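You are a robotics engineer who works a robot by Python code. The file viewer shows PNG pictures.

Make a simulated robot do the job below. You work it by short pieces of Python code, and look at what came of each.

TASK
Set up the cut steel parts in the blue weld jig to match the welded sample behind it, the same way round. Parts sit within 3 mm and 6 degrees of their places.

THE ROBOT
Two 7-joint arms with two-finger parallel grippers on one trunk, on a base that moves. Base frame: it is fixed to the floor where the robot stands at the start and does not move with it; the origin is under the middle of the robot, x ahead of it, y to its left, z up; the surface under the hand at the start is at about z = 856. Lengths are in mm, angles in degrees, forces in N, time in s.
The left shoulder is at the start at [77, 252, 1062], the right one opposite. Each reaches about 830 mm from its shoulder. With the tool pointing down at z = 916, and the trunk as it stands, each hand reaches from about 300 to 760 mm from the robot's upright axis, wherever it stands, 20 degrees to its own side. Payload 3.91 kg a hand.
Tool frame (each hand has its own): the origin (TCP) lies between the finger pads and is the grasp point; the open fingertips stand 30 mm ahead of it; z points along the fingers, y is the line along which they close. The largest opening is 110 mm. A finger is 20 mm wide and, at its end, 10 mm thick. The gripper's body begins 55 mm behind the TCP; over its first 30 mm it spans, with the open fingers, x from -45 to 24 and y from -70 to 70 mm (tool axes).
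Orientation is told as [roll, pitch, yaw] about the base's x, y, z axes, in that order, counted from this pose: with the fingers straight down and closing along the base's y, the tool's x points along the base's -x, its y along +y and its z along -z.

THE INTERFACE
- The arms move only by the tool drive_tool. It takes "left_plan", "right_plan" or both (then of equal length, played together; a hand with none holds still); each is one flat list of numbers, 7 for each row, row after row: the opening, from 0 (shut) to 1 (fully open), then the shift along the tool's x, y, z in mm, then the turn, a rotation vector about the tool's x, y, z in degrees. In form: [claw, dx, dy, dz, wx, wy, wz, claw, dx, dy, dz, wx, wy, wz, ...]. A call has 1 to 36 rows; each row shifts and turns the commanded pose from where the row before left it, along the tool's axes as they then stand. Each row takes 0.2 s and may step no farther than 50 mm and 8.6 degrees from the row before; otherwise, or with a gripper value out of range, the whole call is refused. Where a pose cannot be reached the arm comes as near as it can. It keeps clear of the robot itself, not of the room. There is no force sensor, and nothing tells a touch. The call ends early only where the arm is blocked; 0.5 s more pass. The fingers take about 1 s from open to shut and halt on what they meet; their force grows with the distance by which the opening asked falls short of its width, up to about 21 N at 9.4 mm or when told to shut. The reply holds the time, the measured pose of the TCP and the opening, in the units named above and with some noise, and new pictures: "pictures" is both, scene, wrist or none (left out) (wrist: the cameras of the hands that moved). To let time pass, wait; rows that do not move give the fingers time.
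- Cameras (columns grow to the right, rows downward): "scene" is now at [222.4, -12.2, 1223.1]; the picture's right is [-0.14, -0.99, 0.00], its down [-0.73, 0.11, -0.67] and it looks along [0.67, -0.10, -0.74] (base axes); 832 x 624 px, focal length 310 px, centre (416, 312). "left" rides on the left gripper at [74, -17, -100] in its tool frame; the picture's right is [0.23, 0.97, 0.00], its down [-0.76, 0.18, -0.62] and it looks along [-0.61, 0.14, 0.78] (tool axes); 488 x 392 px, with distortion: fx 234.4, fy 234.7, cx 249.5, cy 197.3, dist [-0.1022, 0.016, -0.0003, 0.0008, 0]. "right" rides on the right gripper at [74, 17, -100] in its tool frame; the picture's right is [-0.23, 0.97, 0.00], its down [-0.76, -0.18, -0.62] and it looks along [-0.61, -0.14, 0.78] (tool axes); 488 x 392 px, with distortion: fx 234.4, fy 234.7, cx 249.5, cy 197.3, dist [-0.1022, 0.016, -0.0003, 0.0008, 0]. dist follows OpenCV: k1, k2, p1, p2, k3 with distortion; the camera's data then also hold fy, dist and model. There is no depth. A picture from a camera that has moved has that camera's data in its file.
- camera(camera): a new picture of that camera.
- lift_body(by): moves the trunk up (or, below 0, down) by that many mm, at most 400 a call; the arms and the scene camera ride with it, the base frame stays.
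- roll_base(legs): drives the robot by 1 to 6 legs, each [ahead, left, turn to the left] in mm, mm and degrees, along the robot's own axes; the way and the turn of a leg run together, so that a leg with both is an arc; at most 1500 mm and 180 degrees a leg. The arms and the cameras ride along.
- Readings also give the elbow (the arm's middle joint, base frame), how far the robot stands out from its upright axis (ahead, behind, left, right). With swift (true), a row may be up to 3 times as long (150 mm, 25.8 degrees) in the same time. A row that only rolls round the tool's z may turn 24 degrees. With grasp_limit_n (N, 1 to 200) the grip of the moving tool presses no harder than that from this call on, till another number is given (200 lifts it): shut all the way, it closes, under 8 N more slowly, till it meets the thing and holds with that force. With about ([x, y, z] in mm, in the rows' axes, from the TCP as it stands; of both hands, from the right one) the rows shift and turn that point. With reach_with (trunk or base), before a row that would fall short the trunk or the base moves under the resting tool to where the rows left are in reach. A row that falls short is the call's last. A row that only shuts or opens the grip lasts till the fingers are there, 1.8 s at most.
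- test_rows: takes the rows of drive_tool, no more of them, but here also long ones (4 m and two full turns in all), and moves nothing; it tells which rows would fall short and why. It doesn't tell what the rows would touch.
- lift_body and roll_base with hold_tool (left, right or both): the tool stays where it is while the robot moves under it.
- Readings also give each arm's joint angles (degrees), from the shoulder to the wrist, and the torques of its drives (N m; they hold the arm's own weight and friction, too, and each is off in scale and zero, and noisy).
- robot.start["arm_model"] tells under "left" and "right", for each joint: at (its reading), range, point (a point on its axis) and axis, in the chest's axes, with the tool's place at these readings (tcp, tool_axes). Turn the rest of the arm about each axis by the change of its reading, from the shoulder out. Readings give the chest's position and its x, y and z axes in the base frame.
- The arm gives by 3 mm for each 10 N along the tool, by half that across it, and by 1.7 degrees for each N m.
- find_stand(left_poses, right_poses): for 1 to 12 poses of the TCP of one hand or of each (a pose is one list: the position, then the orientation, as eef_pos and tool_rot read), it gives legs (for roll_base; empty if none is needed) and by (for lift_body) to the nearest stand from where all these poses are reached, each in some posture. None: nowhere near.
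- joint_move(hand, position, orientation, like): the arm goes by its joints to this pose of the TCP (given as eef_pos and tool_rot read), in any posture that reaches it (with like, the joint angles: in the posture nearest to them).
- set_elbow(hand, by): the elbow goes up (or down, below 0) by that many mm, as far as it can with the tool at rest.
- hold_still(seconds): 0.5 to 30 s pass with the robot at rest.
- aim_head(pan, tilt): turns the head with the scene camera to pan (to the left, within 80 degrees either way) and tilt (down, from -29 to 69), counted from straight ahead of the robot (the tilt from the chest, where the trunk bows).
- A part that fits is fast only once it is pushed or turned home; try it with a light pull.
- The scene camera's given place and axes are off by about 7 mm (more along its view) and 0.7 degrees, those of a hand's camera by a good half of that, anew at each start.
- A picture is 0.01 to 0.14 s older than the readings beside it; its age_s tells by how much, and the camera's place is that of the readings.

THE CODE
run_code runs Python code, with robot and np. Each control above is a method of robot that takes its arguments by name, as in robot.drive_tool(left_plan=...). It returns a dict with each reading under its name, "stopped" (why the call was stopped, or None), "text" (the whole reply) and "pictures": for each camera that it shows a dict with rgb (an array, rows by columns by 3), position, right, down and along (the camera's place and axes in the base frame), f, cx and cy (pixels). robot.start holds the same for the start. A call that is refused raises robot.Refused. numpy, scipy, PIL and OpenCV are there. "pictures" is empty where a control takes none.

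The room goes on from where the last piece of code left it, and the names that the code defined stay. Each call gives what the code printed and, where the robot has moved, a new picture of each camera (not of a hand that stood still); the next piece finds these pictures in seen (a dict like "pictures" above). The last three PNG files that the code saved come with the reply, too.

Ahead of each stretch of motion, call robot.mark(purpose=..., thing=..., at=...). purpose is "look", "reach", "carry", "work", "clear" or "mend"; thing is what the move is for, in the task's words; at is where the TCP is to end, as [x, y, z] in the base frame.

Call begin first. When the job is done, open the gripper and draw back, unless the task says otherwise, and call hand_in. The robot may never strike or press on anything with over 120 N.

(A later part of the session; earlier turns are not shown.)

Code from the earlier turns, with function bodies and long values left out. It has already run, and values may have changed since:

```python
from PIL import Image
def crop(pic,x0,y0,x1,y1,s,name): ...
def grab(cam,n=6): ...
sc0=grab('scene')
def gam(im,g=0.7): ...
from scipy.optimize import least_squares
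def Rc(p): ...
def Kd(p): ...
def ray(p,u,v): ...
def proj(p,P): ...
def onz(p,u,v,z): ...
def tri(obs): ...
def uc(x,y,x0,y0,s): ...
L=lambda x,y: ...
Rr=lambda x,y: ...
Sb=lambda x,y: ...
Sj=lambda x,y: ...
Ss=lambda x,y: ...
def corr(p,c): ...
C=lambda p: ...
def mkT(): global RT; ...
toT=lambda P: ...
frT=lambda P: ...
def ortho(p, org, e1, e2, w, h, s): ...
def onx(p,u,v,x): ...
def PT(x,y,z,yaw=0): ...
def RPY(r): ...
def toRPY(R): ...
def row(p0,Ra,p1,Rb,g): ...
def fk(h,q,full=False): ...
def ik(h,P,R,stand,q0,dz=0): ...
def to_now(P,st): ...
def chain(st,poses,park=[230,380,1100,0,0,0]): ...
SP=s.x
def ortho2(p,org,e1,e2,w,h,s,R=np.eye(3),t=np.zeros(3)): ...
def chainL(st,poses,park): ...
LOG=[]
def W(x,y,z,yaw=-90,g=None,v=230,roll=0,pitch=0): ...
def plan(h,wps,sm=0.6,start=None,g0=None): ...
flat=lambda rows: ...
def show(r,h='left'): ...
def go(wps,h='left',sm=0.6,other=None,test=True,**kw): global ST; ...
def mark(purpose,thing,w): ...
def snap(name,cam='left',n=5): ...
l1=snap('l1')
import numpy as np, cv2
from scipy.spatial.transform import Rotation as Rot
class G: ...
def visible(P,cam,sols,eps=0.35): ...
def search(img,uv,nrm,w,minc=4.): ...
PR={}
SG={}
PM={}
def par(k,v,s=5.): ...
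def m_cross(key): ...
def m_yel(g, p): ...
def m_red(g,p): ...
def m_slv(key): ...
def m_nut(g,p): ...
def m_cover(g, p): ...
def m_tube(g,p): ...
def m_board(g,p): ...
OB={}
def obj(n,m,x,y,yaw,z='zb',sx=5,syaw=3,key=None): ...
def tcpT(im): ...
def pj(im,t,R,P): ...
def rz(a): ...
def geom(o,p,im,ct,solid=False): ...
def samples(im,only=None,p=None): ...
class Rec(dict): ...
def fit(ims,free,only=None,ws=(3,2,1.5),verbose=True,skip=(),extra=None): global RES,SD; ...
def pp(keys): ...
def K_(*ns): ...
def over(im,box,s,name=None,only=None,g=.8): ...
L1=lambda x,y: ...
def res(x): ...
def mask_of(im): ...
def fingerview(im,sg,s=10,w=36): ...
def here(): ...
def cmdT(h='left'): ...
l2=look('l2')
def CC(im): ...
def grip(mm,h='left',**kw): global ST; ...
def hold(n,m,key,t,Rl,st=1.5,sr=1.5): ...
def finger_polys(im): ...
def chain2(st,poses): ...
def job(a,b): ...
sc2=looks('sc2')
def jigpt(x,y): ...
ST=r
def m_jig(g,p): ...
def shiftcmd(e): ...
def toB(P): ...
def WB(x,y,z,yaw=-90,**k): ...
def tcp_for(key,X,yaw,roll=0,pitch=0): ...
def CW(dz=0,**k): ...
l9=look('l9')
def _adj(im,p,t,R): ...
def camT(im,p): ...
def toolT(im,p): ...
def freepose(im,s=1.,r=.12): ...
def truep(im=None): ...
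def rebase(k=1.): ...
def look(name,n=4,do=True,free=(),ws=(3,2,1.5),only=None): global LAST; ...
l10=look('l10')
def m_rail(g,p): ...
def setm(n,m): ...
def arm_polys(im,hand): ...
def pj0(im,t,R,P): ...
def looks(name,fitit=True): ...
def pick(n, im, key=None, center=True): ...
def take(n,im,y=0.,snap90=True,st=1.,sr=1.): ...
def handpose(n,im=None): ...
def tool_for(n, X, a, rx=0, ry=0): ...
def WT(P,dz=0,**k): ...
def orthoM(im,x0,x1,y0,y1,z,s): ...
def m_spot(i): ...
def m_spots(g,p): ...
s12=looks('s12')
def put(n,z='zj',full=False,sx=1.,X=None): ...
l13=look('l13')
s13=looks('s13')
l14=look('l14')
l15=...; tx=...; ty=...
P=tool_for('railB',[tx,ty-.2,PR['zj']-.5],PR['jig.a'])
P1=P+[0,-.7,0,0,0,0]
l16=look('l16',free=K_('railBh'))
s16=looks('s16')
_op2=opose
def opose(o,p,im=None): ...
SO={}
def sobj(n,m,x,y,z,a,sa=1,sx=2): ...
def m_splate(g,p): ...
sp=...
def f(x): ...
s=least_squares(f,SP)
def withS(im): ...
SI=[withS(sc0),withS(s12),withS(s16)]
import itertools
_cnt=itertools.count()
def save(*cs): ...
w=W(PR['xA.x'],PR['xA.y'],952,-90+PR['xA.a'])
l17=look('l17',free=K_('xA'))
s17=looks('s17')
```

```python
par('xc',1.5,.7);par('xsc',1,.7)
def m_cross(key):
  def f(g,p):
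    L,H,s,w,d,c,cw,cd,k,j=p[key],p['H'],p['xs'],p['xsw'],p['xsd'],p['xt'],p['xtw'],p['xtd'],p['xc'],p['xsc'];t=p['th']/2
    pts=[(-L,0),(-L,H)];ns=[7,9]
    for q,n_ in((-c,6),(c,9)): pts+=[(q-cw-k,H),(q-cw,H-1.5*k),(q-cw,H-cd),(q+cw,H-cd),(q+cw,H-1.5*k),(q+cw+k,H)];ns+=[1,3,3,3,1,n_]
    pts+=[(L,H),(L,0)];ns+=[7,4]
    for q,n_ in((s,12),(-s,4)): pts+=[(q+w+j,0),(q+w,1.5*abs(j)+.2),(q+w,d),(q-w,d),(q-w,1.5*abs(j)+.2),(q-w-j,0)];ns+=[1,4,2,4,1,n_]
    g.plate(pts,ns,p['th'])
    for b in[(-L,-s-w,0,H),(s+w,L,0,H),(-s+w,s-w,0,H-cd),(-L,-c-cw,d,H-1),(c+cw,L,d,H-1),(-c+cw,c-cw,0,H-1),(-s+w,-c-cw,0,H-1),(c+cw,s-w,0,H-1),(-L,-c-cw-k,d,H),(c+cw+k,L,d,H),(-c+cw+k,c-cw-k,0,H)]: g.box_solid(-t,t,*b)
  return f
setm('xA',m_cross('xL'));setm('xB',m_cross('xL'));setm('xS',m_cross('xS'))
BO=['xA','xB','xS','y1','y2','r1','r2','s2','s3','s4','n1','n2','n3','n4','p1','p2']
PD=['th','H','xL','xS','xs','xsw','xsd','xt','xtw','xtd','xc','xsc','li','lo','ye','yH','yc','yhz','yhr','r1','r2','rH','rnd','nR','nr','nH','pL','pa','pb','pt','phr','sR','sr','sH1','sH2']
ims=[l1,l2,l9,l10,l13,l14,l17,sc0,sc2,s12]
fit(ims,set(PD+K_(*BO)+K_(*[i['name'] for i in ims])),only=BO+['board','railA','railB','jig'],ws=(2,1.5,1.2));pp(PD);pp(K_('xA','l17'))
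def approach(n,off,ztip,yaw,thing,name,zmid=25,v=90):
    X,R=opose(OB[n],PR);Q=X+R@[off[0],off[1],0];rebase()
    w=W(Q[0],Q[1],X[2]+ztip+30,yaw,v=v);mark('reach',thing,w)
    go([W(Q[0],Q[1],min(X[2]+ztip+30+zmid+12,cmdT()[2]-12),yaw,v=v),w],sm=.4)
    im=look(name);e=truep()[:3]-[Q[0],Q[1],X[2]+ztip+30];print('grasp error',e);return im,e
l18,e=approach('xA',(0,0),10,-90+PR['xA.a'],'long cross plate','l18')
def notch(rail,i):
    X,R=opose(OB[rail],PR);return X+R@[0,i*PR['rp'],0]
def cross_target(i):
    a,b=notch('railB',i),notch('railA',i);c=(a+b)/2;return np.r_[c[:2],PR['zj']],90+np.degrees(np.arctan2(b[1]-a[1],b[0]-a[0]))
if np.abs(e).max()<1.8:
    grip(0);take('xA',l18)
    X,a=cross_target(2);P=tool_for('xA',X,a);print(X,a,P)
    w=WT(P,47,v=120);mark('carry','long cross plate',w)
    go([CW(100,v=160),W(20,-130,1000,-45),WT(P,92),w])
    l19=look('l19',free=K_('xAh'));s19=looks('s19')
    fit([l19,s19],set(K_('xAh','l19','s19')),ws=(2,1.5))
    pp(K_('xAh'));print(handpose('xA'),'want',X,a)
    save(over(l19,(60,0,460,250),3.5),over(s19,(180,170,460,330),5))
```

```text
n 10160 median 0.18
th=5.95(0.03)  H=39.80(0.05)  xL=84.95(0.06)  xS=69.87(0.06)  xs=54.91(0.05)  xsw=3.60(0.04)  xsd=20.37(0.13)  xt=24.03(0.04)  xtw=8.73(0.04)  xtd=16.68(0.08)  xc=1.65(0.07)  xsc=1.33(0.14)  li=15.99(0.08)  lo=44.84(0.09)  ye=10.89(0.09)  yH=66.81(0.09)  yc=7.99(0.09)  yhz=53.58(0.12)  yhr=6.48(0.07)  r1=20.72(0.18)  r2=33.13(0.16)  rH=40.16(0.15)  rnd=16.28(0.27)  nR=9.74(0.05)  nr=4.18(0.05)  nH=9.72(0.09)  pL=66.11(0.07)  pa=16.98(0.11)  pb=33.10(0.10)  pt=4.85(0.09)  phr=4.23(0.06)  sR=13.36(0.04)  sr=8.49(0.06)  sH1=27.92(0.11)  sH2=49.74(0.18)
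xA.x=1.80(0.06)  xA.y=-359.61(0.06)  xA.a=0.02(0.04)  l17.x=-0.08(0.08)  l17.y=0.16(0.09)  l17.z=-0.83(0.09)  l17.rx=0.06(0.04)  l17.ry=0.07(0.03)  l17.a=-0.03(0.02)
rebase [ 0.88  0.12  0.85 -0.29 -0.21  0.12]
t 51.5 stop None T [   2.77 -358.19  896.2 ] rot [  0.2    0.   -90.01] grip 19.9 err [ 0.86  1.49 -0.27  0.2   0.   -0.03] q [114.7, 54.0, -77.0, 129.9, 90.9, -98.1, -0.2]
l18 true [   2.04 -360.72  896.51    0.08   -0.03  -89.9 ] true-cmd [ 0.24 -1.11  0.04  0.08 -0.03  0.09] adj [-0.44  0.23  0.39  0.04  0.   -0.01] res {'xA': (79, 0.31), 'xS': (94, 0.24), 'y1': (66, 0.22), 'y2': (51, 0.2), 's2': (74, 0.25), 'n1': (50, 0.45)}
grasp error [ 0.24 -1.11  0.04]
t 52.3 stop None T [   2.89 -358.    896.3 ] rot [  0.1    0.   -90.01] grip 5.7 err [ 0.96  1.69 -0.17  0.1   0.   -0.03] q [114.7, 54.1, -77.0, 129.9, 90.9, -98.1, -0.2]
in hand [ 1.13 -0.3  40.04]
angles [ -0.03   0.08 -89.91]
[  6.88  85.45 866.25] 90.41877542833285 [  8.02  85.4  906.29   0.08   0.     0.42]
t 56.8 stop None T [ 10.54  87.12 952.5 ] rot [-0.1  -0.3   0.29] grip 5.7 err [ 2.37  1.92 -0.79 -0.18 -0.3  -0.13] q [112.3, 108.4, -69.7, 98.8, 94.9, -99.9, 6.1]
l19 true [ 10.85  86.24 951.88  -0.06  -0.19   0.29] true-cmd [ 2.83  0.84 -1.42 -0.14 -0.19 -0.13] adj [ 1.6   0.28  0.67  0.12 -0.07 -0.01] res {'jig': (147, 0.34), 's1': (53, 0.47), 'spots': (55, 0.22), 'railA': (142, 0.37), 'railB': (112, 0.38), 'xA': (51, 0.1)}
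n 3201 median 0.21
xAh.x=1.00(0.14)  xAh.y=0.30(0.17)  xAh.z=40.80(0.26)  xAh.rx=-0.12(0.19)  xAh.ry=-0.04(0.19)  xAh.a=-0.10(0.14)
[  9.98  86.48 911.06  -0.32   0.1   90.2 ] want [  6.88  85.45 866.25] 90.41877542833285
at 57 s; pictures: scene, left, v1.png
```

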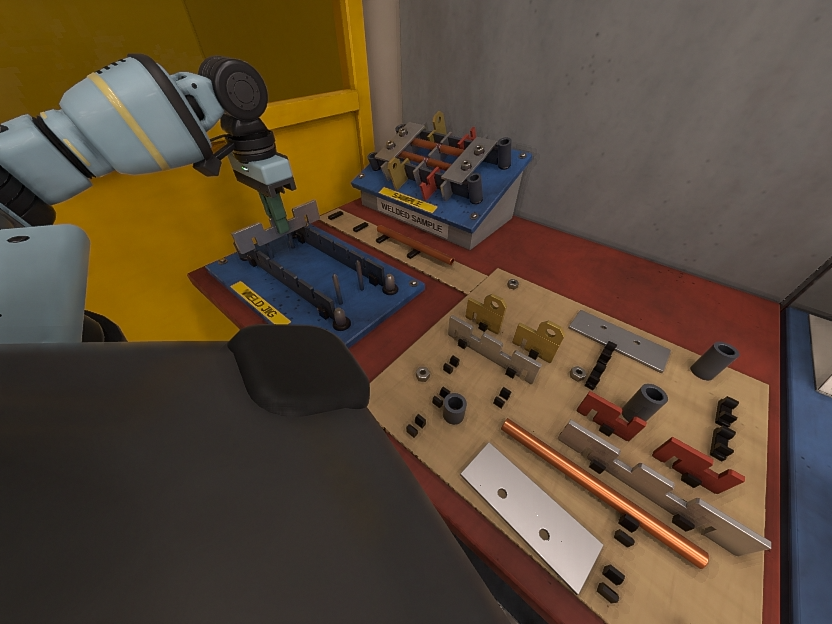

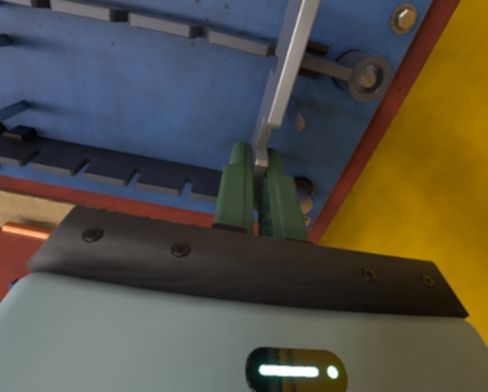

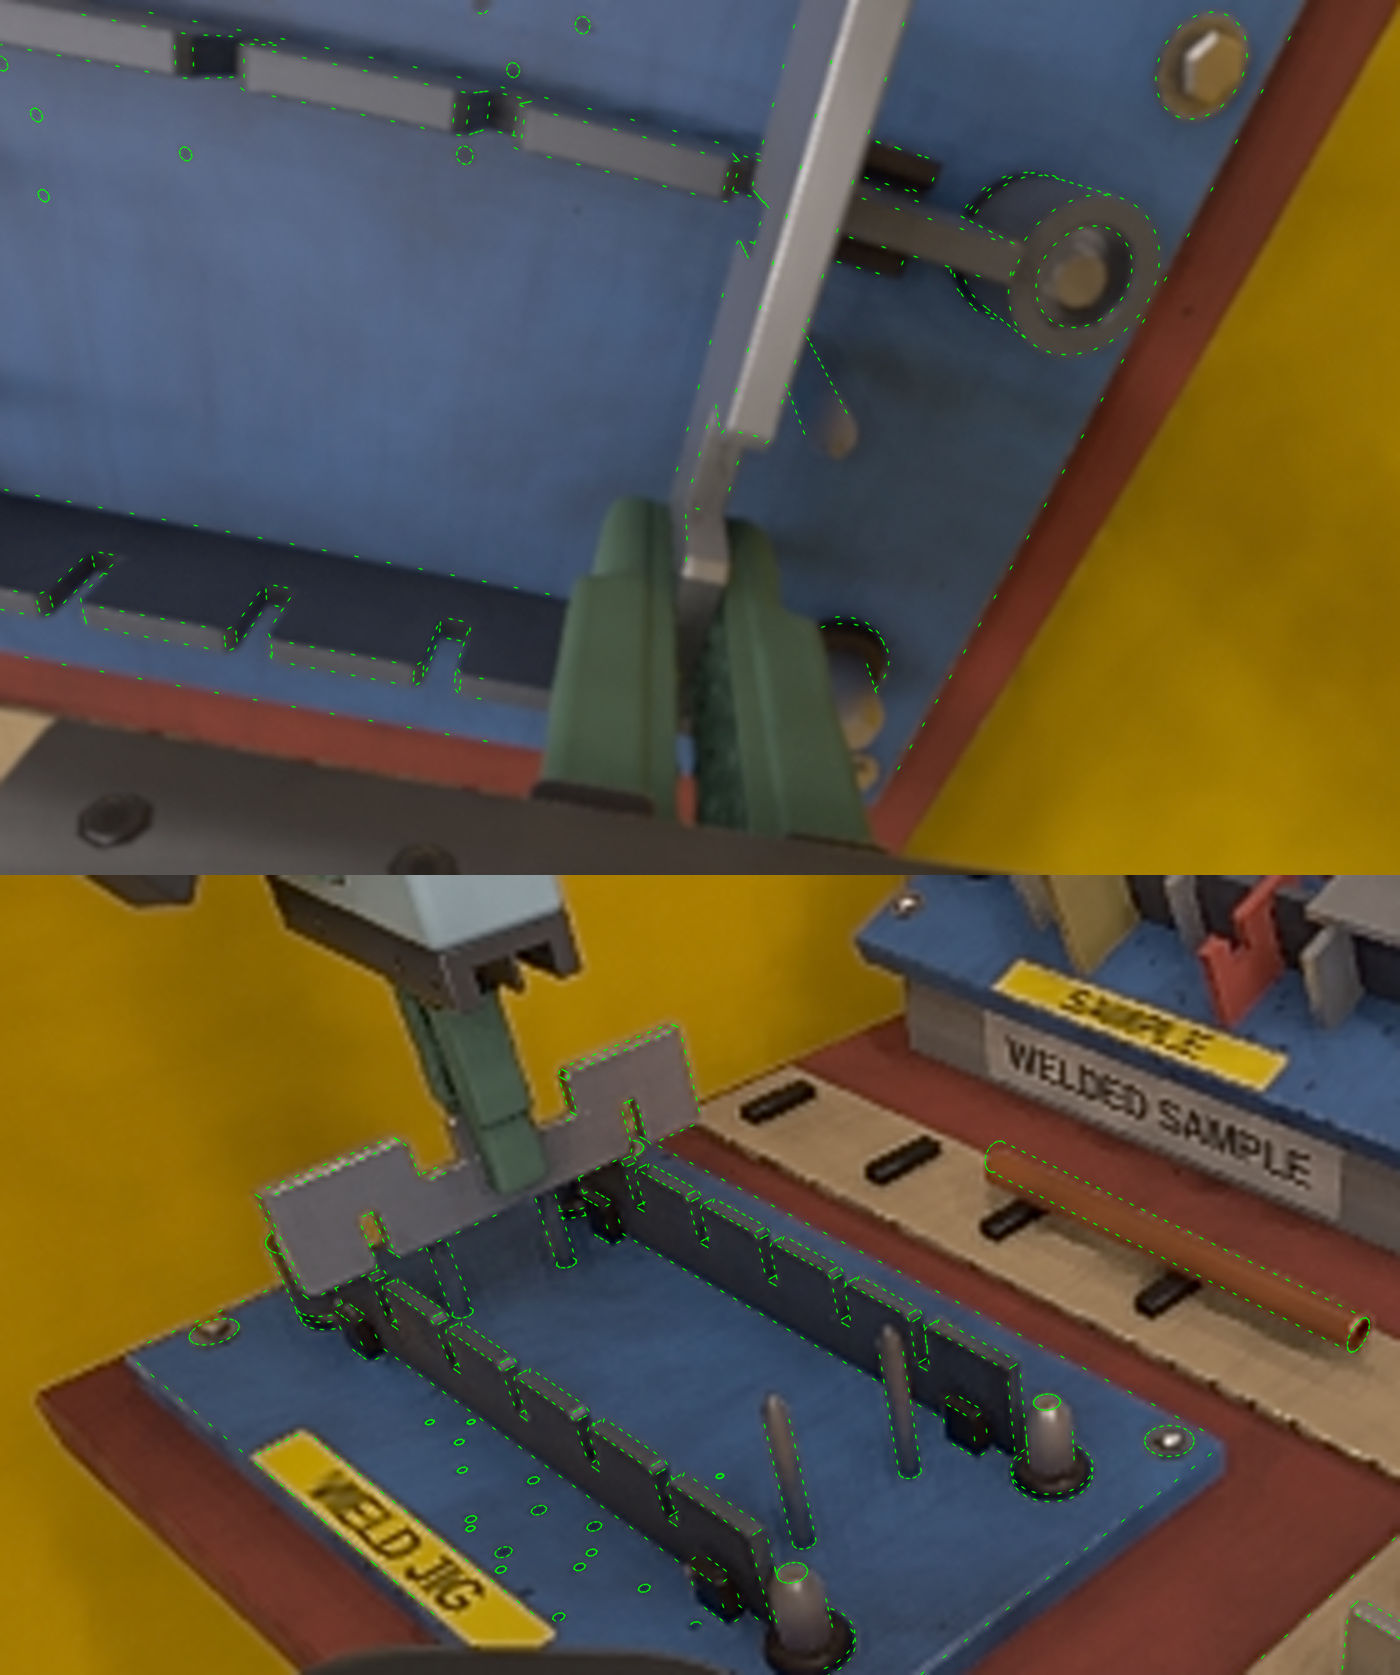

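```python
ims=[l15,l19,s19,s17,s13]
fit(ims,set(K_('railAj','railBj','xAh','s1j',*[i['name'] for i in ims])+['rn','rc','rd']),ws=(1.5,1.2));pp(K_('railAj'));pp(K_('railBj'));pp(K_('xAh')+['rn','rc','rd'])
X,a=cross_target(2);print(handpose('xA'),'want',X,a)
def both(n,name,extra=()):
    k=OB[n]['key'];im=look('l'+name,free=K_(k));s=looks('s_'+name)
    fit([im,s],set(K_(k,im['name'],s['name'],*extra)),ws=(2,1.5),verbose=False);pp(K_(k));print('part',handpose(n));return im,s
rebase();P=tool_for('xA',X,a)
w=WT(P,24,v=30);mark('carry','long cross plate',WT(P))
go([WT(P,42.5,v=12),w],sm=.4)
l20,s20=both('xA','20');print('want',X,a)
save(over(s20,(210,190,350,300),6))
```

```text
n 7248 median 0.19
railAj.x=62.09(0.15)  railAj.y=1.36(0.12)  railAj.a=0.05(0.10)  railAj.z=0.49(0.17)  railAj.rx=0.04(0.13)  railAj.ry=-0.63(0.18)
railBj.x=-48.00(0.16)  railBj.y=0.27(0.15)  railBj.a=0.05(0.05)  railBj.z=0.47(0.17)  railBj.rx=-0.01(0.15)  railBj.ry=-0.15(0.25)
xAh.x=0.96(0.15)  xAh.y=0.31(0.17)  xAh.z=40.98(0.28)  xAh.rx=-0.09(0.20)  xAh.ry=-0.03(0.20)  xAh.a=-0.11(0.14)  rn=3.78(0.05)  rc=1.69(0.07)  rd=20.41(0.18)
[ 10.01  86.77 911.11  -0.27   0.14  90.17] want [  6.98  85.87 866.25] 90.56373796356314
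rebase [ 2.83  1.13 -1.19 -0.18 -0.18 -0.14]
t 58.4 stop None T [  6.78  84.13 931.8 ] rot [0.3  0.1  0.79] grip 5.7 err [-1.1  -1.51  0.57  0.26  0.01  0.12] q [111.1, 109.3, -72.4, 100.4, 94.6, -96.3, 7.0]
l20 true [  7.96  84.63 932.03   0.35   0.07   0.78] true-cmd [-0.05 -0.91  0.8   0.3  -0.02  0.11] adj [ 1.75 -0.26  0.16  0.11 -0.   -0.07] res {'jig': (118, 0.38), 's1': (53, 0.29), 'spots': (60, 0.27), 'railA': (136, 0.22), 'railB': (115, 0.3), 'xA': (50, 0.15)}
xAh.x=0.86(0.17)  xAh.y=0.31(0.17)  xAh.z=40.61(0.27)  xAh.rx=-0.08(0.22)  xAh.ry=-0.04(0.22)  xAh.a=-0.07(0.15)
part [  7.05  85.16 891.4   -0.01  -0.3   90.72]
want [  6.98  85.87 866.25] 90.56373796356314
at 58 s; pictures: scene, left, v2.png
```

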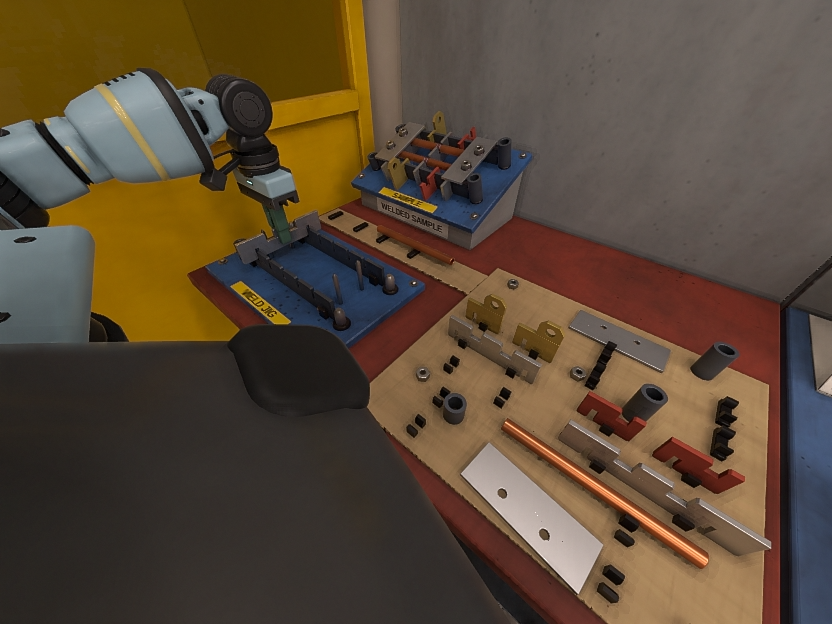

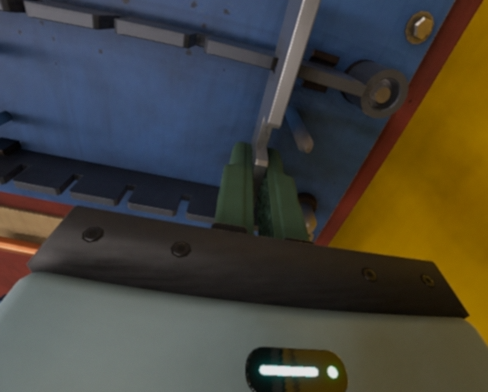

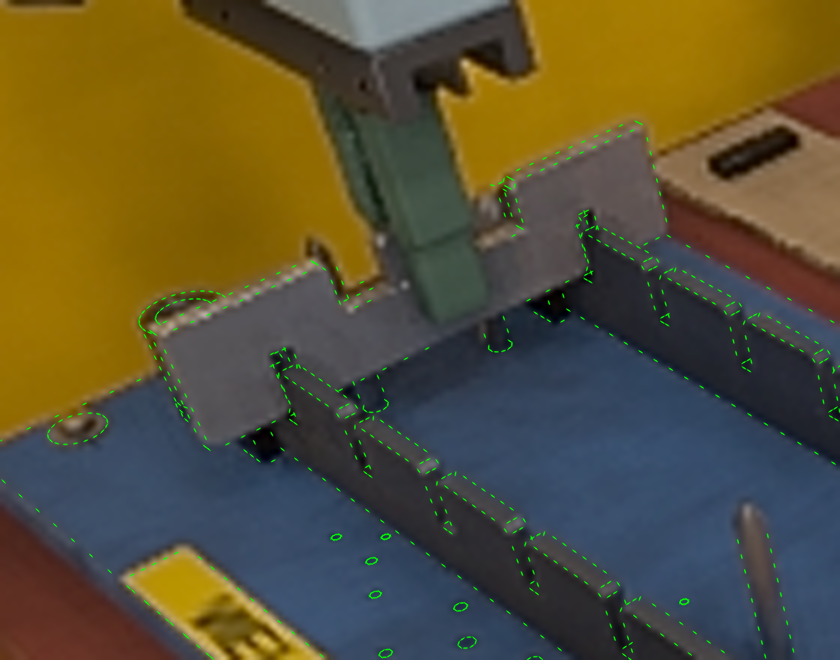

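```python
rebase();P=tool_for('xA',X+[0,-.3,-.3],a-.1)
w=WT(P,v=30);mark('carry','long cross plate',w)
go([w],sm=.4)
l21,s21=both('xA','21');print('want',X,a,ST['left_joint torques'],LOG[-2]['left_joint torques'])
save(over(s21,(210,190,350,300),6))
```

```text
rebase [-0.04 -0.92  0.77  0.3  -0.02  0.11]
t 60.0 stop None T [  6.58  86.55 906.4 ] rot [0.   0.2  0.39] grip 5.7 err [-1.42  1.2  -0.16 -0.04  0.12 -0.14] q [109.8, 110.0, -76.0, 100.9, 94.6, -91.4, 6.3]
l21 true [  7.21  85.41 907.06   0.1    0.05   0.33] true-cmd [-0.68  0.17  0.5   0.06 -0.04 -0.2 ] adj [ 1.76  0.24  0.94  0.09 -0.02 -0.12] res {'jig': (96, 0.47), 's1': (46, 0.37), 'spots': (54, 0.29), 'railA': (52, 0.17), 'railB': (109, 0.21), 'xA': (43, 0.21)}
xAh.x=1.12(0.18)  xAh.y=0.32(0.22)  xAh.z=40.45(0.29)  xAh.rx=-0.01(0.24)  xAh.ry=-0.20(0.31)  xAh.a=-0.16(0.16)
part [  6.06  85.79 866.62   0.06  -0.22  90.18]
want [  6.98  85.87 866.25] 90.56373796356314 [2.99, 4.66, 8.43, -0.41, 0.11, -0.41, 0.01] [3.14, 4.05, 9.47, -0.24, 0.06, 0.0, -0.06]
at 60 s; pictures: scene, left, v3.png
```

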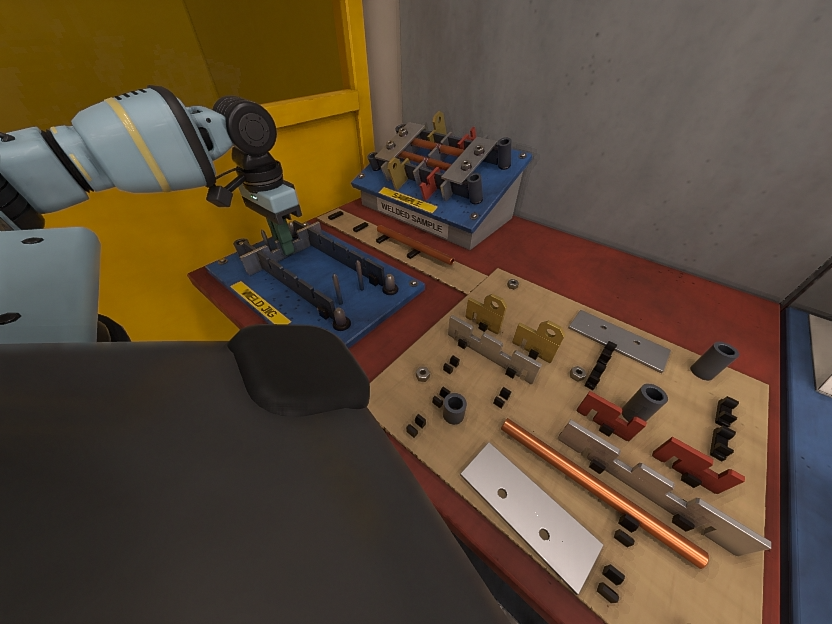

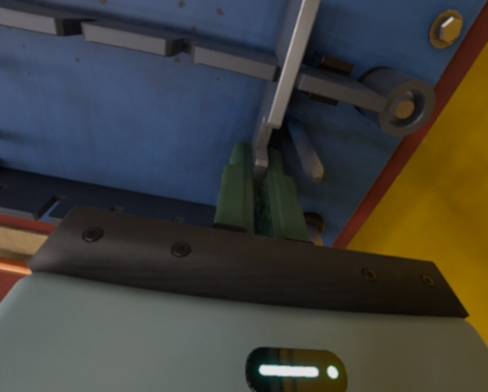

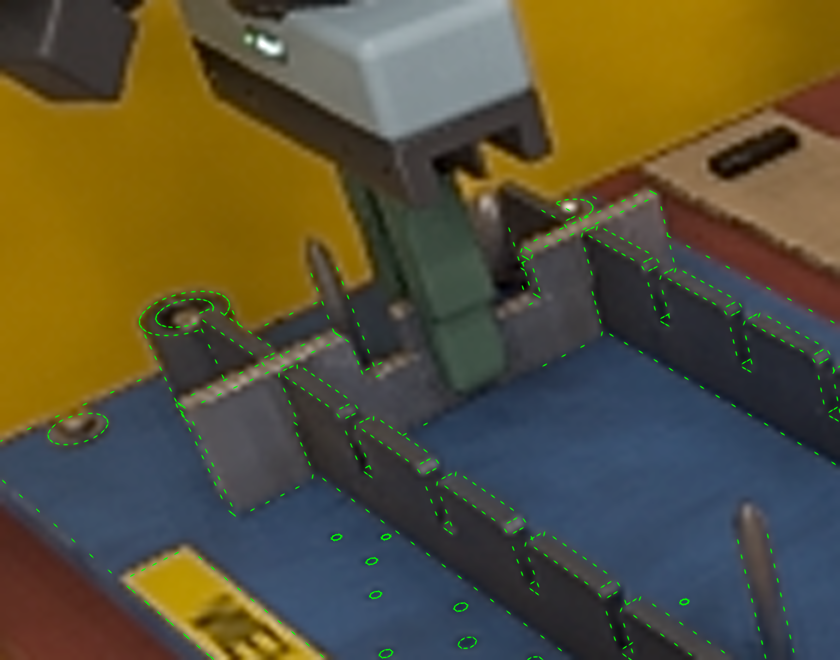

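```python
def release(n,thing,g,z='zj',up=75):
    mark('clear',thing,CW(up));grip(g);put(n,z=z,full=.5)
def hover(n,off,ztip,yaw,thing,name,g=None,via=(),up=80,zh=55,zt=990):
    X,R=opose(OB[n],PR);Q=X+R@[off[0],off[1],0];z=X[2]+ztip+30+zh
    w=W(Q[0],Q[1],z,yaw,g=g);mark('reach',thing,w)
    go([CW(up,v=170)]+list(via)+[W(Q[0],Q[1],max(zt,z+20),yaw,g=g),w])
    im=look(name,free=K_(OB[n]['key']));pp(K_(OB[n]['key']));return im
def carry(n,X,a,h,thing,name,via=(),up=100,top=92,bias=(0,0,0)):
    P=tool_for(n,X,a);P[:3]-=bias
    w=WT(P,h,v=120);mark('carry',thing,WT(P))
    go([CW(up,v=160)]+list(via)+[WT(P,top),w])
    r=both(n,name);print('want',X,a);return r
release('xA','long cross plate',20);shiftcmd([-2,0,1,0,0,0])
l22=hover('xS',(0,0),10,-90+PR['xS.a'],'short cross plate','l22',via=[W(30,-140,995,-45)])
l23,e=approach('xS',(0,0),10,-90+PR['xS.a'],'short cross plate','l23')
if np.abs(e).max()<1.8:
    grip(0);take('xS',l23)
    X,a=cross_target(0)
    l24,s24=carry('xS',X,a,47,'short cross plate','24',via=[W(30,-170,1000,-45)],bias=(2,.5,0))
    save(over(l24,(60,0,460,250),3),over(s24,(200,180,440,330),5))
```

```text
t 60.5 stop None T [  5.7   84.42 905.  ] rot [0.   0.1  0.49] grip 19.6 err [-2.12 -1.   -1.56 -0.04  0.02 -0.04] q [109.8, 110.1, -76.2, 101.2, 94.6, -91.2, 6.4]
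t 64.6 stop None T [  52.71 -347.95  949.3 ] rot [ -0.1   -0.1  -89.61] grip 19.6 err [ 0.8   1.58 -2.17 -0.1  -0.1   0.27] q [120.2, 53.4, -74.1, 119.2, 96.3, -102.9, -9.1]
l22 true [  51.08 -349.71  950.12   -0.15   -0.18  -89.72] true-cmd [-0.7  -0.26 -1.35 -0.15 -0.18  0.15] adj [ 0.77  0.89  1.37  0.03  0.08 -0.03] res {'board': (36, 0.17), 'xS': (118, 0.22), 'y1': (84, 0.27), 'y2': (27, 0.14), 's2': (75, 0.19), 'n1': (50, 0.34), 'n4': (51, 0.31), 'p1': (61, 0.13), 'p2': (52, 0.24)}
xS.x=51.79(0.07)  xS.y=-349.48(0.08)  xS.a=-0.07(0.08)
rebase [-0.7  -0.26 -1.35 -0.15 -0.18  0.15]
t 65.9 stop None T [  53.96 -347.45  896.7 ] rot [  0.    -0.1  -90.21] grip 19.6 err [ 1.99  2.2   0.23  0.   -0.1  -0.14] q [114.2, 54.6, -76.6, 120.2, 89.7, -98.1, -10.9]
l23 true [  53.47 -347.69  897.66   -0.13   -0.25  -90.26] true-cmd [ 1.68  1.79  1.19 -0.13 -0.25 -0.19] adj [-0.67 -0.07  0.93 -0.04  0.06  0.01] res {'xS': (91, 0.4), 'y1': (84, 0.29), 's2': (75, 0.25), 'n1': (48, 0.52), 'p1': (28, 0.11)}
grasp error [1.68 1.79 1.19]
t 66.5 stop None T [  54.53 -347.8   896.  ] rot [  0.2    0.1  -90.21] grip 5.9 err [ 2.59  1.9  -0.47  0.2   0.1  -0.14] q [114.2, 54.5, -76.7, 120.5, 89.4, -98.4, -10.4]
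in hand [-1.62 -1.58 41.2 ]
angles [ -0.25  -0.14 -90.19]
t 70.9 stop None T [  5.46   0.54 952.9 ] rot [ 0.3  -0.2   0.19] grip 5.9 err [ 2.02  0.32 -1.56  0.44 -0.2  -0.37] q [126.5, 105.5, -78.7, 113.3, 94.9, -104.6, 22.8]
l24 true [  6.4    1.21 955.15   0.12  -0.07   0.09] true-cmd [ 2.97  0.81  0.69  0.26 -0.07 -0.47] adj [ 1.35  2.57  0.76 -0.02  0.04  0.05] res {'jig': (302, 0.28), 's1': (57, 0.24), 'spots': (102, 0.27), 'railA': (103, 0.24), 'railB': (154, 0.3), 'xA': (103, 0.37), 'xS': (72, 0.14)}
xSh.x=-1.89(0.12)  xSh.y=0.19(0.17)  xSh.z=41.43(0.24)  xSh.rx=-0.42(0.20)  xSh.ry=0.14(0.19)  xSh.a=-0.16(0.16)
part [  8.35   1.49 913.72  -0.48  -0.13  89.93]
want [  7.05   0.82 866.25] 90.56374380557976
at 71 s; pictures: scene, left, v4.png
```

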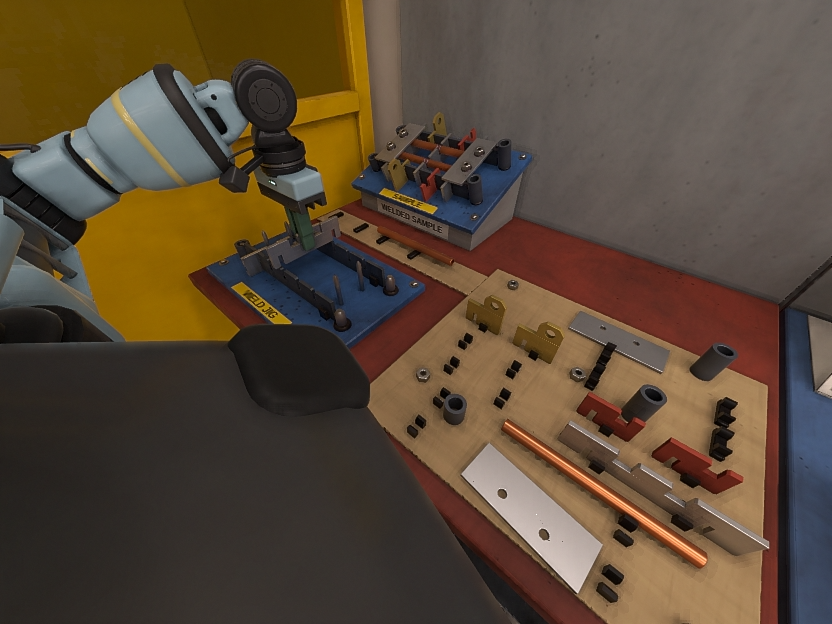

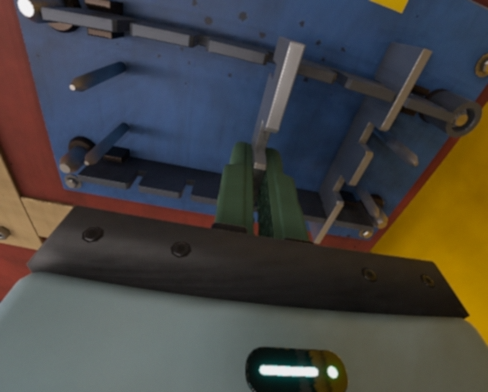

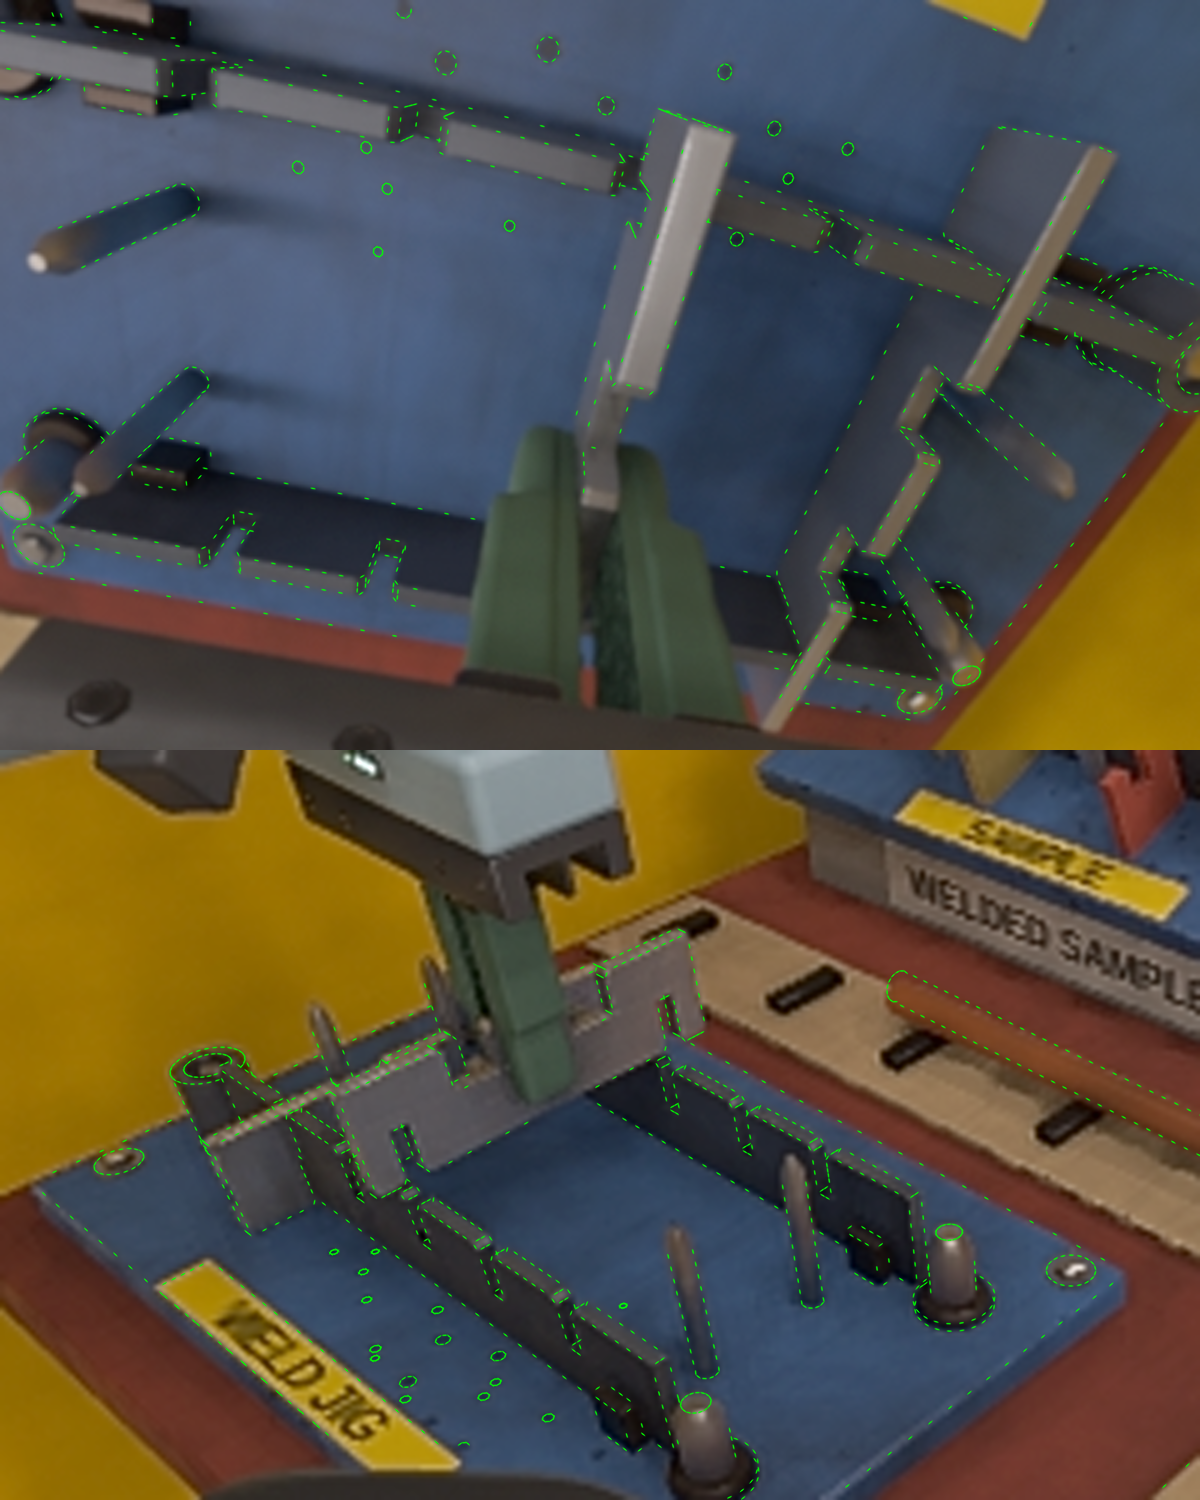

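```python
_fp=freepose
def freepose(im,s=1.,r=.12): _fp(im,max(s,1.),max(r,.1))
def insert(n,X,a,thing,name,h0=42.5,hm=24,tol=1.4,press=.3):
    rebase();P=tool_for(n,X,a);mark('carry',thing,WT(P))
    go([WT(P,h0,v=15),WT(P,hm,v=35)],sm=.4)
    im,s=both(n,name+'a');H=handpose(n);e=H[:3]-X-[0,0,hm];print('mid error',e,(H[5]-a+180)%360-180)
    if np.abs(e[:2]).max()>tol or abs(e[2])>2.5 or np.abs(H[3:5]).max()>1.5: print('STOP');return im,s,False
    rebase();P=tool_for(n,X+[.3*e[0],.3*e[1],-press],a)
    go([WT(P,v=30)],sm=.4)
    im,s=both(n,name+'b');H=handpose(n);e=H[:3]-X;print('end error',e,(H[5]-a+180)%360-180,ST['left_joint torques'])
    return im,s,bool(abs(e[2])<1.3 and np.abs(H[3:5]).max()<1.5)
fit([l24,s24],set(K_('railAj','railBj','xSh','xAj','l24','s_24')),ws=(1.5,1.2));pp(K_('railAj','railBj'));pp(K_('xAj'))
X,a=cross_target(0);print(X,a,handpose('xS'))
l25,s25,ok=insert('xS',X,a,'short cross plate','25');print(ok)
save(over(s25,(220,195,380,310),6))
```

```text
n 3220 median 0.19
railAj.x=61.86(0.25)  railAj.y=1.26(0.13)  railAj.a=0.13(0.15)  railAj.z=0.58(0.24)  railAj.rx=0.10(0.19)  railAj.ry=-0.58(0.32)  railBj.x=-48.18(0.14)  railBj.y=0.07(0.10)  railBj.a=0.11(0.03)  railBj.z=0.40(0.17)  railBj.rx=0.01(0.12)  railBj.ry=0.02(0.22)
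xAj.x=5.93(0.17)  xAj.y=85.89(0.32)  xAj.a=90.56(0.21)  xAj.z=0.45(0.24)  xAj.rx=0.15(0.28)  xAj.ry=-1.03(0.46)
[  6.84   0.66 866.25] 90.62123662292998 [  8.28   1.44 913.59  -0.47  -0.14  90.02]
rebase [ 2.92  0.68  0.65  0.3  -0.09 -0.44]
t 72.6 stop None T [  4.16   0.55 931.3 ] rot [-0.2   0.3   1.29] grip 5.9 err [-1.09  0.08 -0.48 -0.23 -0.08  0.57] q [124.4, 106.4, -81.4, 114.2, 94.1, -100.3, 23.6]
l25a true [  5.67  -0.35 931.13  -0.16   0.27   1.16] true-cmd [ 0.44 -0.73 -0.66 -0.18 -0.11  0.44] adj [ 1.4  -0.68 -0.36  0.02 -0.   -0.03] res {'jig': (218, 0.34), 's1': (27, 0.25), 'spots': (101, 0.28), 'railA': (72, 0.19), 'railB': (156, 0.28), 'xA': (95, 0.38), 'xS': (67, 0.13)}
xSh.x=-1.82(0.12)  xSh.y=0.17(0.18)  xSh.z=41.12(0.25)  xSh.rx=-0.37(0.21)  xSh.ry=0.16(0.21)  xSh.a=-0.14(0.17)
part [  7.3   -0.25 890.    -0.09   0.19  91.02]
mid error [ 0.46 -0.91 -0.26] 0.40232354730181896
rebase [ 0.44 -0.72 -0.66 -0.19 -0.1   0.44]
t 74.1 stop None T [  5.59  -0.37 907.1 ] rot [-0.2   0.2   0.69] grip 5.9 err [ 0.22 -0.53  0.01 -0.23 -0.17 -0.07] q [122.4, 107.0, -84.0, 114.8, 92.8, -95.9, 22.9]
l25b true [  5.73  -0.36 907.59  -0.2    0.24   0.57] true-cmd [ 0.31 -0.54  0.51 -0.23 -0.12 -0.19] adj [ 1.8  -0.26  0.78 -0.1  -0.11 -0.09] res {'jig': (181, 0.37), 'spots': (89, 0.31), 'railB': (145, 0.32), 'xA': (84, 0.38), 'xS': (53, 0.19)}
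xSh.x=-1.91(0.13)  xSh.y=0.35(0.21)  xSh.z=40.82(0.28)  xSh.rx=-0.49(0.22)  xSh.ry=-0.07(0.28)  xSh.a=-0.13(0.19)
part [  7.45  -0.15 866.77  -0.23  -0.    90.44]
end error [ 0.62 -0.81  0.52] -0.17651662141884117 [4.54, 0.25, 9.34, 0.05, 0.2, -0.01, -0.02]
True
at 74 s; pictures: scene, left, v5.png
```

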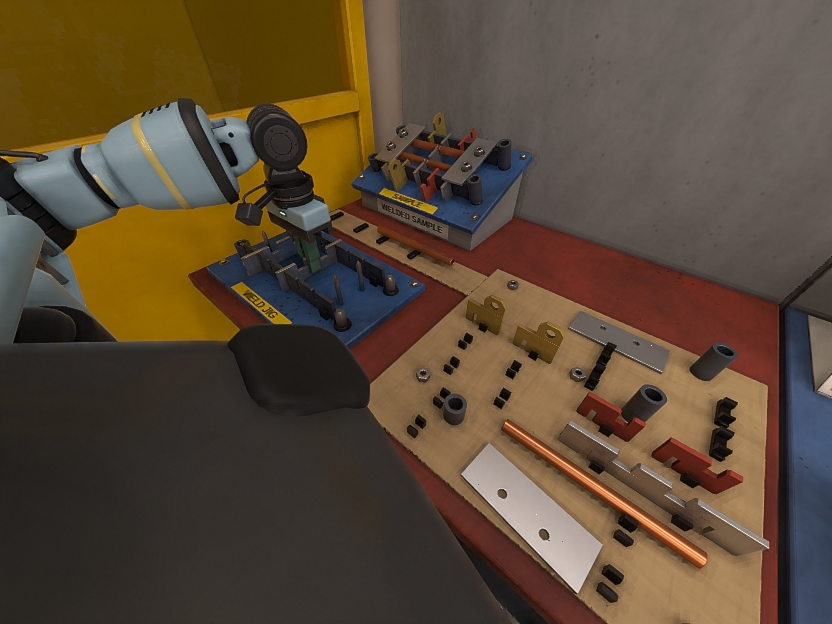

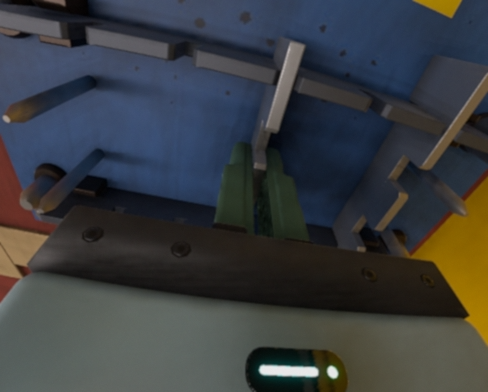

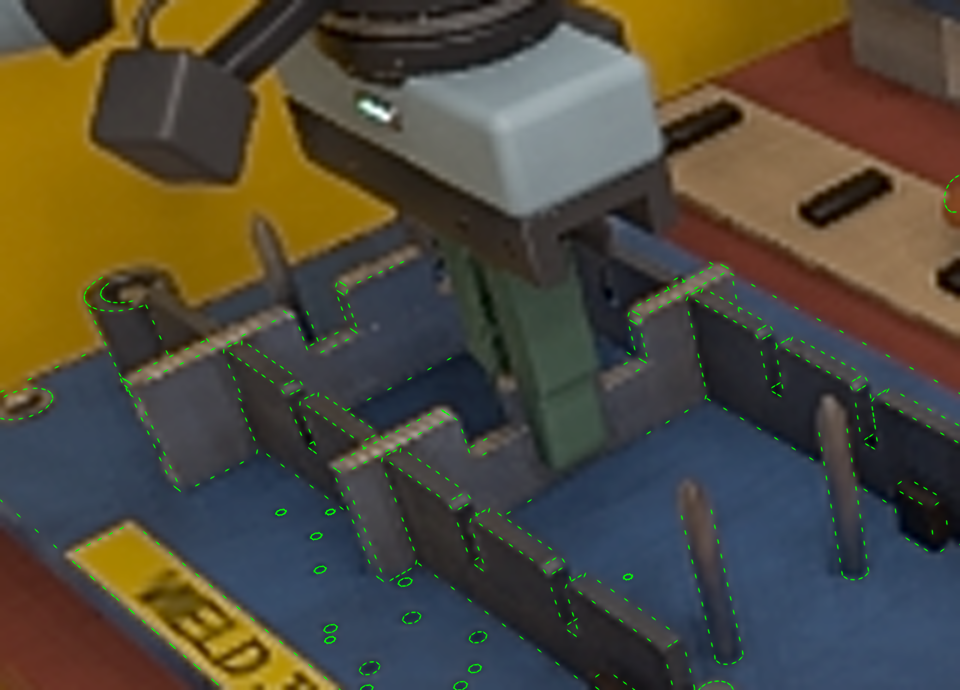

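```python
release('xS','short cross plate',17);shiftcmd([-1,0,1,0,0,0])
l26=hover('xB',(0,0),21,-90+PR['xB.a'],'long cross plate','l26',via=[W(40,-250,995,-50)],zh=45)
save(over(l26,(100,0,420,240),3.5))
```

```text
t 74.7 stop None T [  5.59  -0.37 907.2 ] rot [-0.3   0.2   0.69] grip 16.7 err [ 0.22 -0.53  0.11 -0.33 -0.17 -0.07] q [122.4, 107.0, -84.0, 114.7, 92.8, -95.9, 22.8]
t 79.1 stop None T [   2.84 -557.8   952.3 ] rot [  0.     0.2  -89.91] grip 16.7 err [ 0.68  2.02 -0.17  0.    0.2   0.01] q [128.1, 18.0, -83.1, 103.4, 97.6, -97.3, 10.6]
l26 true [   2.41 -559.01  954.21   -0.04    0.22  -89.98] true-cmd [ 0.42  0.75  1.74 -0.04  0.22 -0.06] adj [ 0.26 -1.02  0.46  0.02  0.05  0.02] res {'board': (36, 0.13), 'xB': (81, 0.17), 'r1': (76, 0.14), 'r2': (39, 0.19), 's3': (75, 0.11), 's4': (76, 0.22), 'n2': (50, 0.14), 'n3': (47, 0.27), 'p1': (48, 0.35), 'p2': (37, 0.33), 't1': (27, 0.18)}
xB.x=2.08(0.08)  xB.y=-559.99(0.11)  xB.a=-0.03(0.09)
at 79 s; pictures: scene, left, v6.png
```

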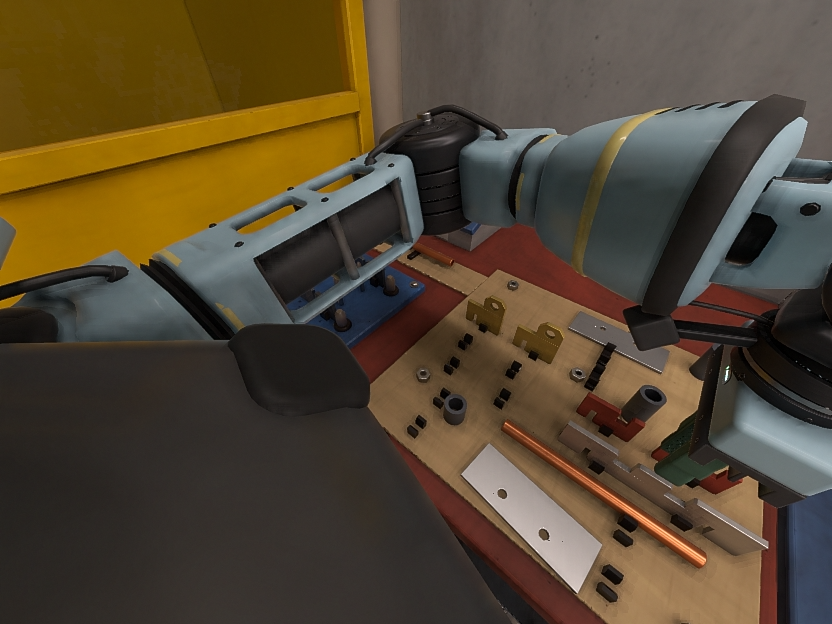

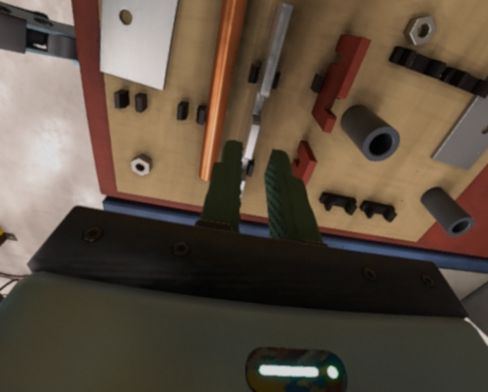

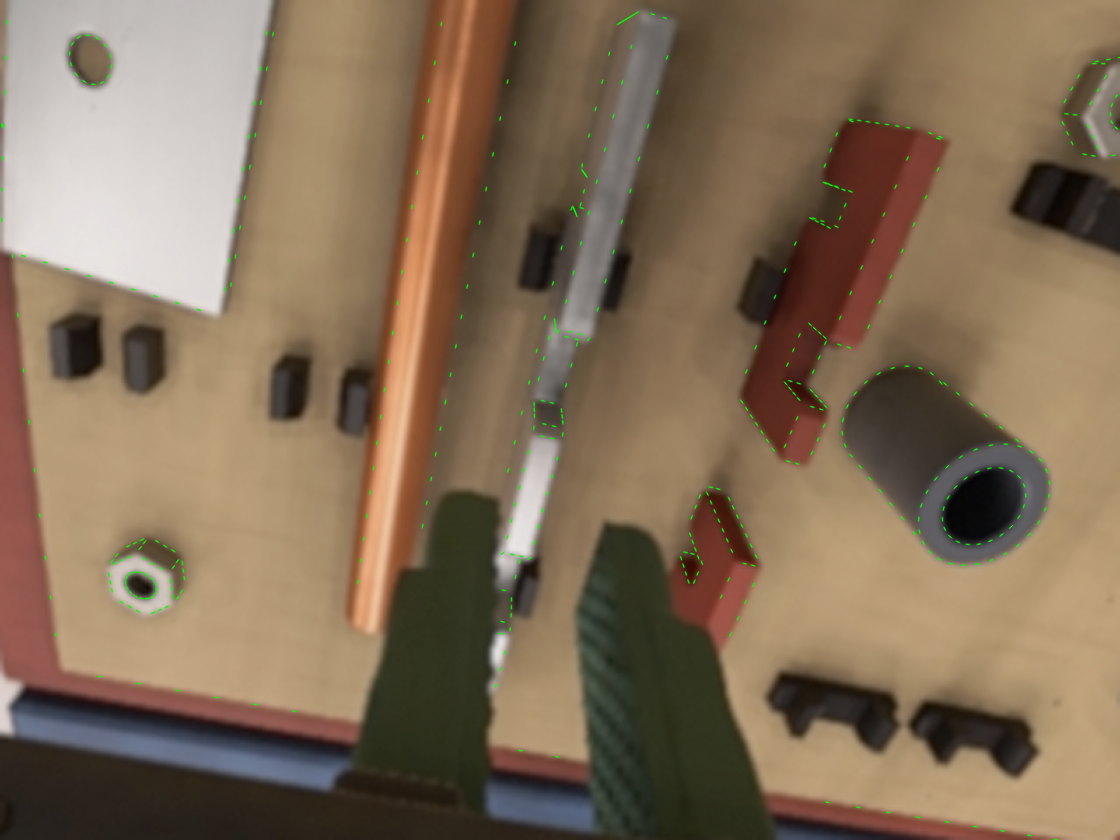

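```python
l27,e=approach('xB',(0,0),20,-90+PR['xB.a'],'long cross plate','l27',zmid=15)
if np.abs(e).max()<2.2:
    grip(0);take('xB',l27)
    X,a=cross_target(-2)
    l28,s28=carry('xB',X,a,47,'long cross plate','28',via=[W(50,-330,1005,-45)],bias=(2.5,.7,0))
    save(over(l28,(60,0,460,250),3),over(s28,(220,180,440,340),5))
```

```text
rebase [ 0.42  0.75  1.74 -0.04  0.22 -0.06]
t 80.3 stop None T [  -0.01 -559.47  905.9 ] rot [ -0.2   -0.2  -90.01] grip 16.7 err [-2.13  0.34 -0.57 -0.2  -0.2   0.02] q [123.5, 18.4, -86.8, 105.1, 92.6, -92.9, 11.2]
l27 true [  -0.74 -560.59  906.24   -0.33   -0.23  -89.91] true-cmd [-2.82 -0.6  -0.23 -0.33 -0.23  0.11] adj [-0.91  0.27  0.1   0.04 -0.03 -0.03] res {'xB': (85, 0.29), 'r1': (74, 0.19), 'r2': (35, 0.29), 's3': (73, 0.21), 'n2': (49, 0.11), 'n3': (30, 0.29), 'p1': (45, 0.2)}
grasp error [-2.82 -0.6  -0.23]
at 80 s; pictures: scene, left
```

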